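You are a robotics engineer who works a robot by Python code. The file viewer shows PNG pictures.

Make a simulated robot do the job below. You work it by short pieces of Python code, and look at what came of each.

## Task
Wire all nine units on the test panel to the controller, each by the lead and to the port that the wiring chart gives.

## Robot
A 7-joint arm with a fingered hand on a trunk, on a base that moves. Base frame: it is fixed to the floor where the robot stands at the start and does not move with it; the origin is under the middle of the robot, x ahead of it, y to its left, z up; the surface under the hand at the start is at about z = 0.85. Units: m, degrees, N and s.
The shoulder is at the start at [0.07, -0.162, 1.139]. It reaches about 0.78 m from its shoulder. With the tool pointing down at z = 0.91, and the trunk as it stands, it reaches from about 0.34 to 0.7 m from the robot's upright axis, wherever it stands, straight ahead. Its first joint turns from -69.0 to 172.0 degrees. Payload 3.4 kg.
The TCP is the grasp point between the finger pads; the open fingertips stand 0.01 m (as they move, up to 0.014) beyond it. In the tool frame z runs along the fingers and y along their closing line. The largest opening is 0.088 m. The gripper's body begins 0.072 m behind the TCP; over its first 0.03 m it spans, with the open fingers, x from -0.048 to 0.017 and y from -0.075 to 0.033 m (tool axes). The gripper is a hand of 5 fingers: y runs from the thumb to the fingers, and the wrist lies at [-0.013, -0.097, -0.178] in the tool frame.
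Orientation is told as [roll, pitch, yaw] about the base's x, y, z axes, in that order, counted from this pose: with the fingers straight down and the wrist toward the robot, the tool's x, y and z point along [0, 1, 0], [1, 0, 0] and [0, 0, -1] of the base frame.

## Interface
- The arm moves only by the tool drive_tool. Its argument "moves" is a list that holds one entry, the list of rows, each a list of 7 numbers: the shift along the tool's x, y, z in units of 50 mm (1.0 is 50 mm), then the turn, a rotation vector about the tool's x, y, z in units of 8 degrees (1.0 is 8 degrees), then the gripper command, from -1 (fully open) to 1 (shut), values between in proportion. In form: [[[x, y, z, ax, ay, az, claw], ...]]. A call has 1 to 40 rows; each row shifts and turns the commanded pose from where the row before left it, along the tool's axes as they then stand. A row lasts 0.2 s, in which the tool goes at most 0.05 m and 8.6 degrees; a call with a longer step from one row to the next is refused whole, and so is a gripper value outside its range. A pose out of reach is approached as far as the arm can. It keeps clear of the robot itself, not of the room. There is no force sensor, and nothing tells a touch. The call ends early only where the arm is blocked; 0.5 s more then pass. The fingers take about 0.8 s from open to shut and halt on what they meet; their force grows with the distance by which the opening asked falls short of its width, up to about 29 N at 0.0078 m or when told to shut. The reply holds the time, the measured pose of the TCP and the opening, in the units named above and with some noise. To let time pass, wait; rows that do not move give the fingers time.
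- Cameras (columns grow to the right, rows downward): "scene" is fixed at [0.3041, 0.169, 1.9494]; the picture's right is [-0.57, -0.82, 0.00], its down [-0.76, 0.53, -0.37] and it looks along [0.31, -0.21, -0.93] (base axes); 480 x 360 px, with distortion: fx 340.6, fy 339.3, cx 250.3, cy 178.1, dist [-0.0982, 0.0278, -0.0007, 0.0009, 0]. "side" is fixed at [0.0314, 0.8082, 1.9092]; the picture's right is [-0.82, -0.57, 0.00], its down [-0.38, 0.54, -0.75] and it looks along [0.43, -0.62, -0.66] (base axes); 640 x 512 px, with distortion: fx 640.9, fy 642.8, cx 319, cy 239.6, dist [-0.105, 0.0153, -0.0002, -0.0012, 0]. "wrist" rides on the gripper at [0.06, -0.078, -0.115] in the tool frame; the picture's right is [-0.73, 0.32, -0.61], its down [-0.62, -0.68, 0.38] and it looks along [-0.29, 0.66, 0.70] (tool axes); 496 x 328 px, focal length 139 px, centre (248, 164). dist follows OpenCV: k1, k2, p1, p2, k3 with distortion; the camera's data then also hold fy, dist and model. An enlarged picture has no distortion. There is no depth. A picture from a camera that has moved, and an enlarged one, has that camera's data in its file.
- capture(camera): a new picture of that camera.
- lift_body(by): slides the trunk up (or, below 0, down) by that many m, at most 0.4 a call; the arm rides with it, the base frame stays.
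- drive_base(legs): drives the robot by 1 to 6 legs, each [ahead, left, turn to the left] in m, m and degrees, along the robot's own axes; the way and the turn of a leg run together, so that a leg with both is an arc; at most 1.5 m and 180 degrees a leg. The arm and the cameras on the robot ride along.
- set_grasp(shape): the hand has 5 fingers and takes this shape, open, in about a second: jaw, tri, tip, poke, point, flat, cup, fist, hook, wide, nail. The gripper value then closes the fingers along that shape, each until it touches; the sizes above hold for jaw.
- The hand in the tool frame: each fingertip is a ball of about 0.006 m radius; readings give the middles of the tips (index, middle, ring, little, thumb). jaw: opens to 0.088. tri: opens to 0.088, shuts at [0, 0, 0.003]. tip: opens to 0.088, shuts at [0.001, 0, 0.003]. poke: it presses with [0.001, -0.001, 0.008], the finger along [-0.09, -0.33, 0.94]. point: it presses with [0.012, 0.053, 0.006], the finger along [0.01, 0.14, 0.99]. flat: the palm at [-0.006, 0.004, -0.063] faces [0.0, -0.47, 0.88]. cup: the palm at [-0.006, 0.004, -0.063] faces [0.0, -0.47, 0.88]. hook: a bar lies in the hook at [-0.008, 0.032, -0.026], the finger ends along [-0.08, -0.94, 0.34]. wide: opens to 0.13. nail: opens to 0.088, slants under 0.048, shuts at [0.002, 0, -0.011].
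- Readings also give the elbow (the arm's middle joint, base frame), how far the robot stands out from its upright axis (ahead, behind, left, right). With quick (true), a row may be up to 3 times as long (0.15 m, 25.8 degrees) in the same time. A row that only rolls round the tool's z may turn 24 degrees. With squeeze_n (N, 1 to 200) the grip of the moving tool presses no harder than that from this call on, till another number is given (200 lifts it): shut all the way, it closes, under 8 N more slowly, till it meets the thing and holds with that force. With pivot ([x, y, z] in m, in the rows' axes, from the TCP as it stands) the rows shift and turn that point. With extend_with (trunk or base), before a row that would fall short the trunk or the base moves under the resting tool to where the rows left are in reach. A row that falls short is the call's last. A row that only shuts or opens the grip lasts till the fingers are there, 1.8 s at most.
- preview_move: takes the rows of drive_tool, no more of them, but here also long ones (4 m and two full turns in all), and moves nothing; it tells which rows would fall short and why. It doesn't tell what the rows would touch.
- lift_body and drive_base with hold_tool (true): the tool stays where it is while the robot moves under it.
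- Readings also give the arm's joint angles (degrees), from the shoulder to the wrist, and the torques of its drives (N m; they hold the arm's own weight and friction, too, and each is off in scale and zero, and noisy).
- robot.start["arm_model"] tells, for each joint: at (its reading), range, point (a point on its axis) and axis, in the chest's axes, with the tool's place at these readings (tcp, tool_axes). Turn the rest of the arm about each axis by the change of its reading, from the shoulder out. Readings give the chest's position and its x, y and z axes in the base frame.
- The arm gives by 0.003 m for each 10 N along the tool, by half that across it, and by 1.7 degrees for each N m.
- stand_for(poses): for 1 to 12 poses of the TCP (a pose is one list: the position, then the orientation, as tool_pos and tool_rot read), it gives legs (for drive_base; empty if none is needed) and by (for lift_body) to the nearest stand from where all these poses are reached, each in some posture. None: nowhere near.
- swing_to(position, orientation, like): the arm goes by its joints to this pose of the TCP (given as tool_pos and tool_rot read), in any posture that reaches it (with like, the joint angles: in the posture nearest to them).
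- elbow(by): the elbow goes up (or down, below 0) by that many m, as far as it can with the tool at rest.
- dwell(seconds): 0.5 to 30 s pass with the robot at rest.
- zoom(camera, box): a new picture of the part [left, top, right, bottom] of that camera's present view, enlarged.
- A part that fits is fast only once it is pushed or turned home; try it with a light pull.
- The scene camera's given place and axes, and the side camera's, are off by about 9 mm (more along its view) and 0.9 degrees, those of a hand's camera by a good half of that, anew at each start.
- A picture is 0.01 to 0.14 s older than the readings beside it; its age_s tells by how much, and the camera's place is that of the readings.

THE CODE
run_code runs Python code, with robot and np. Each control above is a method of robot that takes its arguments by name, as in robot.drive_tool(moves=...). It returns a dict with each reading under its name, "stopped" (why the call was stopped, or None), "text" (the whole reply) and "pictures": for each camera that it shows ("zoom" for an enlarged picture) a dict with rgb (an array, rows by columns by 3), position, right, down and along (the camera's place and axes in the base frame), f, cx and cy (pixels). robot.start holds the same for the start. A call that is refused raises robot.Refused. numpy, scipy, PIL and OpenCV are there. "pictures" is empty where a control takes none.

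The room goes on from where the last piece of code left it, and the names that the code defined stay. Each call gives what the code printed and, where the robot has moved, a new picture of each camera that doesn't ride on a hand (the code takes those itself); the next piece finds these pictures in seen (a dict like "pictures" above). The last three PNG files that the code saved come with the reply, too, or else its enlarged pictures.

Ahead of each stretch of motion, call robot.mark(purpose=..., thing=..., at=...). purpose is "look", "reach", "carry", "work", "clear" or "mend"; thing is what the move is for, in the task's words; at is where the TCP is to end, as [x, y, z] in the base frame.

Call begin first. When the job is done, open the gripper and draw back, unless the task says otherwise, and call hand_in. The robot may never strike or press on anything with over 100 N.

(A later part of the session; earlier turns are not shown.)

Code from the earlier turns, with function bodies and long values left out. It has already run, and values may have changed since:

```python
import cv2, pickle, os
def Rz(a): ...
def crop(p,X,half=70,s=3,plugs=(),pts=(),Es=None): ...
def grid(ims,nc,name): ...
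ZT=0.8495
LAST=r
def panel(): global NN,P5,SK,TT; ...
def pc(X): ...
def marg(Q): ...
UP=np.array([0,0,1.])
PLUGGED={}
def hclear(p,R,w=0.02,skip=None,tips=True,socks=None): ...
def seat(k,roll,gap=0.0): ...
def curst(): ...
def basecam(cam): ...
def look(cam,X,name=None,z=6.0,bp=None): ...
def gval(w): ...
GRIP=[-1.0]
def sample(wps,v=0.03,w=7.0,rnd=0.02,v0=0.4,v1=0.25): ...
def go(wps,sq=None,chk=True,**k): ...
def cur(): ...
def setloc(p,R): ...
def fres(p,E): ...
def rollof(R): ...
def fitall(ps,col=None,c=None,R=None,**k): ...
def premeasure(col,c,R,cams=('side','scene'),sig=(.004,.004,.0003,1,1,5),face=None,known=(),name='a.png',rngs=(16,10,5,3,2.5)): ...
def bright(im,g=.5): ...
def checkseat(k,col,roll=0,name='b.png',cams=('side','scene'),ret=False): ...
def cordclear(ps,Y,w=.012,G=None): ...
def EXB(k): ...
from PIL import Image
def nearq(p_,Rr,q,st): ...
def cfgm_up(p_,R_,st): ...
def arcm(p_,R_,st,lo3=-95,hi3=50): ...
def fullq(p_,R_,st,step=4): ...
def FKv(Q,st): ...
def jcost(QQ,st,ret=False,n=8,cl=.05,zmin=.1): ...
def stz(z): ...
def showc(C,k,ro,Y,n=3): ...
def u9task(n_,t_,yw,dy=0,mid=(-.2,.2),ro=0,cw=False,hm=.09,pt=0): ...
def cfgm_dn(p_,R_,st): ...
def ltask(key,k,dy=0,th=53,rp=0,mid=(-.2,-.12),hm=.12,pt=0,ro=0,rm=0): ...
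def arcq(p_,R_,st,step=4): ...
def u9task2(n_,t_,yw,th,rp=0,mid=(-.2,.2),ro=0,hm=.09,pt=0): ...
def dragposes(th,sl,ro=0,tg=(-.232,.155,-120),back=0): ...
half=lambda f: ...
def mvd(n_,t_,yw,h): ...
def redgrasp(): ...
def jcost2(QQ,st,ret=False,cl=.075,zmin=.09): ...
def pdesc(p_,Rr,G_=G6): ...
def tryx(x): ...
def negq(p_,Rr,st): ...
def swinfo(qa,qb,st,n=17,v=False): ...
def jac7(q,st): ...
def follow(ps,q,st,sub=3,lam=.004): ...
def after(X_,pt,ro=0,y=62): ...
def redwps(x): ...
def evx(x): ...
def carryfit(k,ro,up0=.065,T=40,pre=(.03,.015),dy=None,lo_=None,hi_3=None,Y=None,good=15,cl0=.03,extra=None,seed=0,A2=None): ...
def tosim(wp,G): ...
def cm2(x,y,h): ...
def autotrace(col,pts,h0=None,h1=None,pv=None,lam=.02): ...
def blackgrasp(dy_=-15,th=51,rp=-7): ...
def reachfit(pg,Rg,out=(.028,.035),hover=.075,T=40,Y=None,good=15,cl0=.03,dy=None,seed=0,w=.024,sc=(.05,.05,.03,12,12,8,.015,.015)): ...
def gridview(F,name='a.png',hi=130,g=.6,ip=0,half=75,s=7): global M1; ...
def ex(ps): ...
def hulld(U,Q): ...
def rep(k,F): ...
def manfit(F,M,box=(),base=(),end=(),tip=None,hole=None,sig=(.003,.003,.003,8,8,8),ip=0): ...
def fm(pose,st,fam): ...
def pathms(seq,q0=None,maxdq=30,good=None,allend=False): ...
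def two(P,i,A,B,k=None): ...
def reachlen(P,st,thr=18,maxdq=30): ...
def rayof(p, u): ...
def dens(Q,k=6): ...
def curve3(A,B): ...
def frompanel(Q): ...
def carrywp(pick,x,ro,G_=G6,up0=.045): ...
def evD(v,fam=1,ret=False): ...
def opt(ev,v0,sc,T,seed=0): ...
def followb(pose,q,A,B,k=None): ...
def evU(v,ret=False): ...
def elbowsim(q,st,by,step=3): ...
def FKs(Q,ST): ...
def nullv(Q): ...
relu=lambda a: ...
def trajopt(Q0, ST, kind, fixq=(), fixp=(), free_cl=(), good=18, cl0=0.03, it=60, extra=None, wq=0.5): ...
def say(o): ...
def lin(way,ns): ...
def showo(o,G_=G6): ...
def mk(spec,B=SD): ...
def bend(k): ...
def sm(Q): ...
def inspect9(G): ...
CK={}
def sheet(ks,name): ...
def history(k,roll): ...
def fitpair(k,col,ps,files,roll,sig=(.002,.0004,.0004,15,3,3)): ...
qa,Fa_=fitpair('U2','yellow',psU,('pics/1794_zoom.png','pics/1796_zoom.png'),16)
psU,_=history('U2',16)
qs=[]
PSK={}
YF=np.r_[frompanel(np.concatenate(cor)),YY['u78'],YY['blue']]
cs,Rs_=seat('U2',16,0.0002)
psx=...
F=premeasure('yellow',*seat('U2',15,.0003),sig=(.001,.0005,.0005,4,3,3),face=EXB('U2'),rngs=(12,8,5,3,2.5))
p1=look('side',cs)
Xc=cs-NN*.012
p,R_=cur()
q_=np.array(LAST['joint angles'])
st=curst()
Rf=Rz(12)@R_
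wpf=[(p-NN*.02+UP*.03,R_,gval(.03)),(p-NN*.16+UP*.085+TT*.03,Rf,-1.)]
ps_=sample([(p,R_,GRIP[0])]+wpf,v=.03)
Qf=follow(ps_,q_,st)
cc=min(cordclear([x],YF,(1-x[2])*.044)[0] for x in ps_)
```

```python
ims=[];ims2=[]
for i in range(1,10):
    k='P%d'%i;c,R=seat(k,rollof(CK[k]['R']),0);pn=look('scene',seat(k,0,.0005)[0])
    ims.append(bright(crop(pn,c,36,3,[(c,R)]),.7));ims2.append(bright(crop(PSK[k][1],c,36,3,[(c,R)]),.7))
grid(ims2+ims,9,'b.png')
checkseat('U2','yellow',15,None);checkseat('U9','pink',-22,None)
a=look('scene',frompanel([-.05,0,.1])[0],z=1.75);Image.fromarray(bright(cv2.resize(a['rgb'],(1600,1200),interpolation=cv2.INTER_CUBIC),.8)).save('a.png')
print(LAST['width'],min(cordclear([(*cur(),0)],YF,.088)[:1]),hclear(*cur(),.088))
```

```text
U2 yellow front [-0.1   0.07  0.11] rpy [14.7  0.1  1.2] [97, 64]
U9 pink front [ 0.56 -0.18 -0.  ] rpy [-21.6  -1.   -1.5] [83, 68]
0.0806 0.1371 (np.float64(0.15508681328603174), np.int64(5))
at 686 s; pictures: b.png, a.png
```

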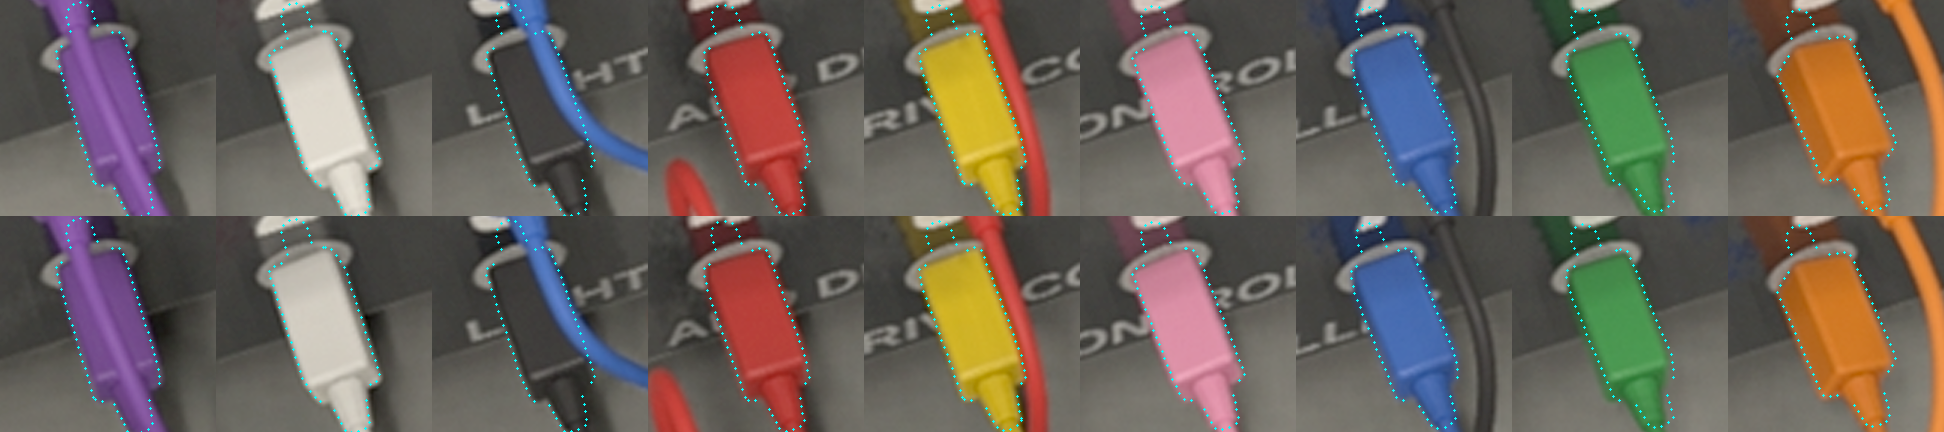

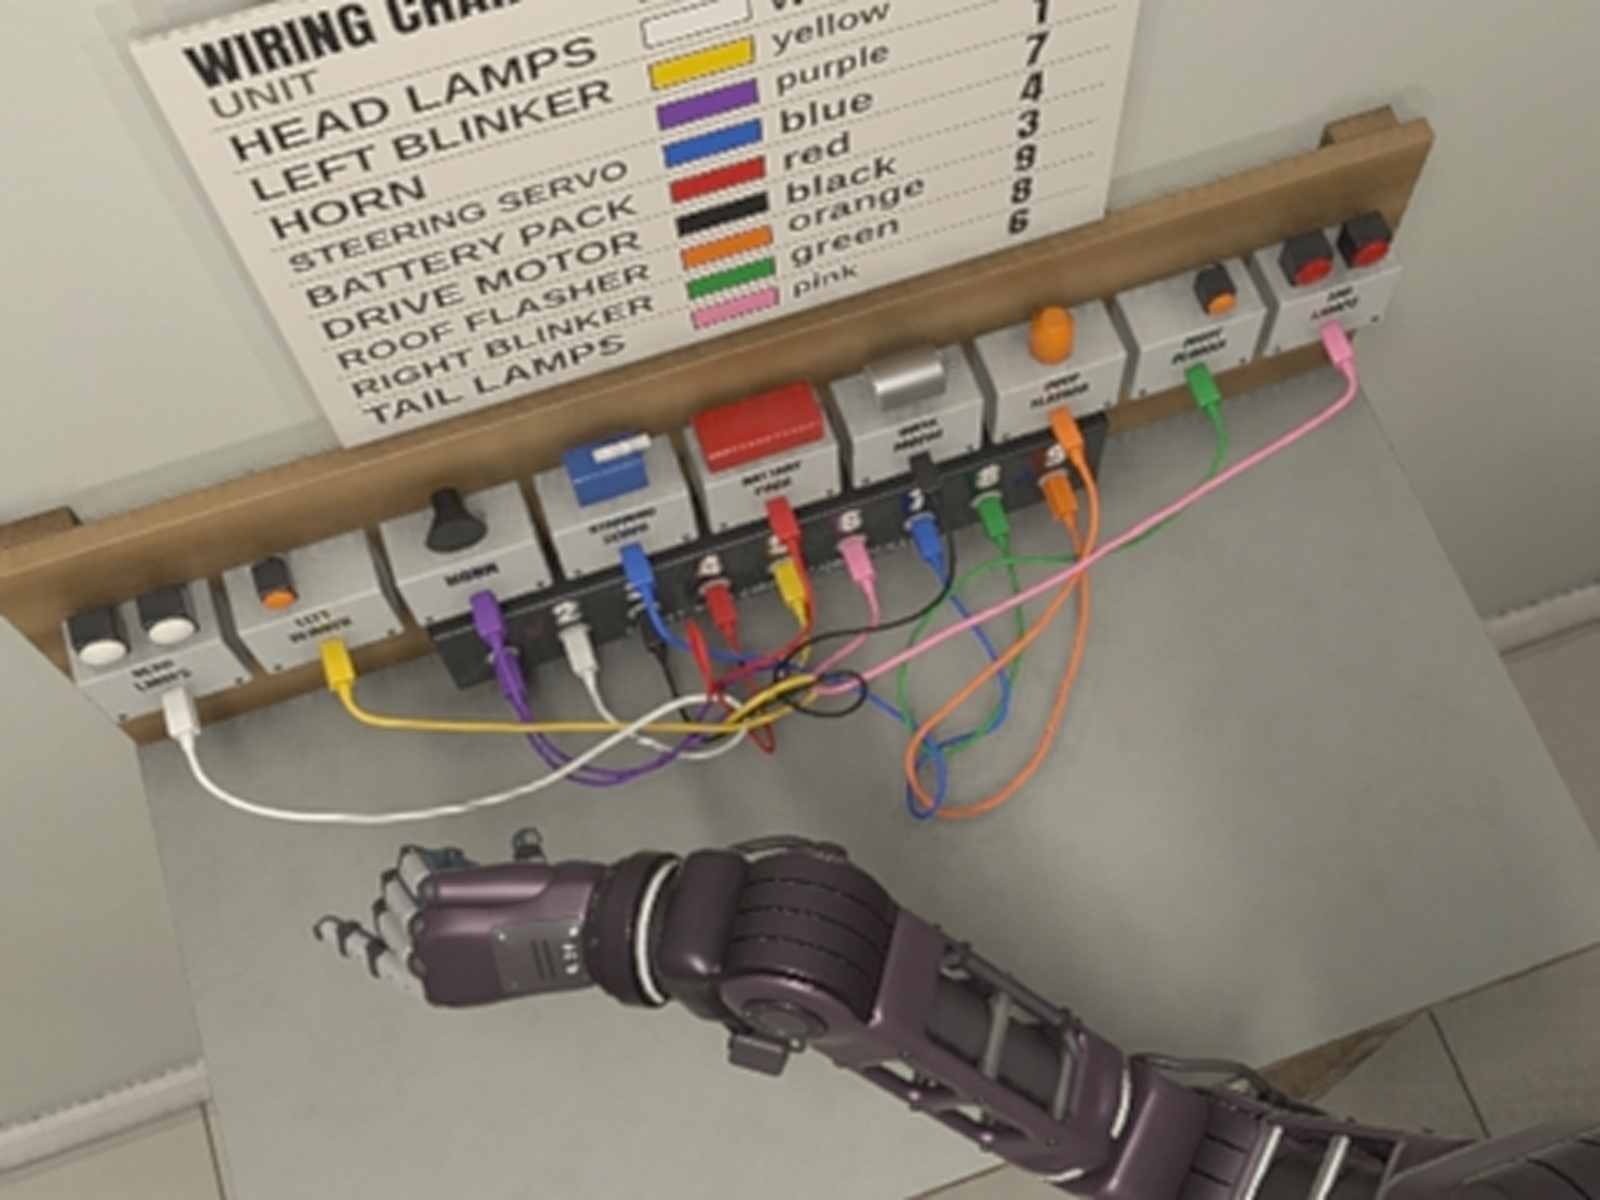

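Request:
hand_in()

```text
Handed in.
```

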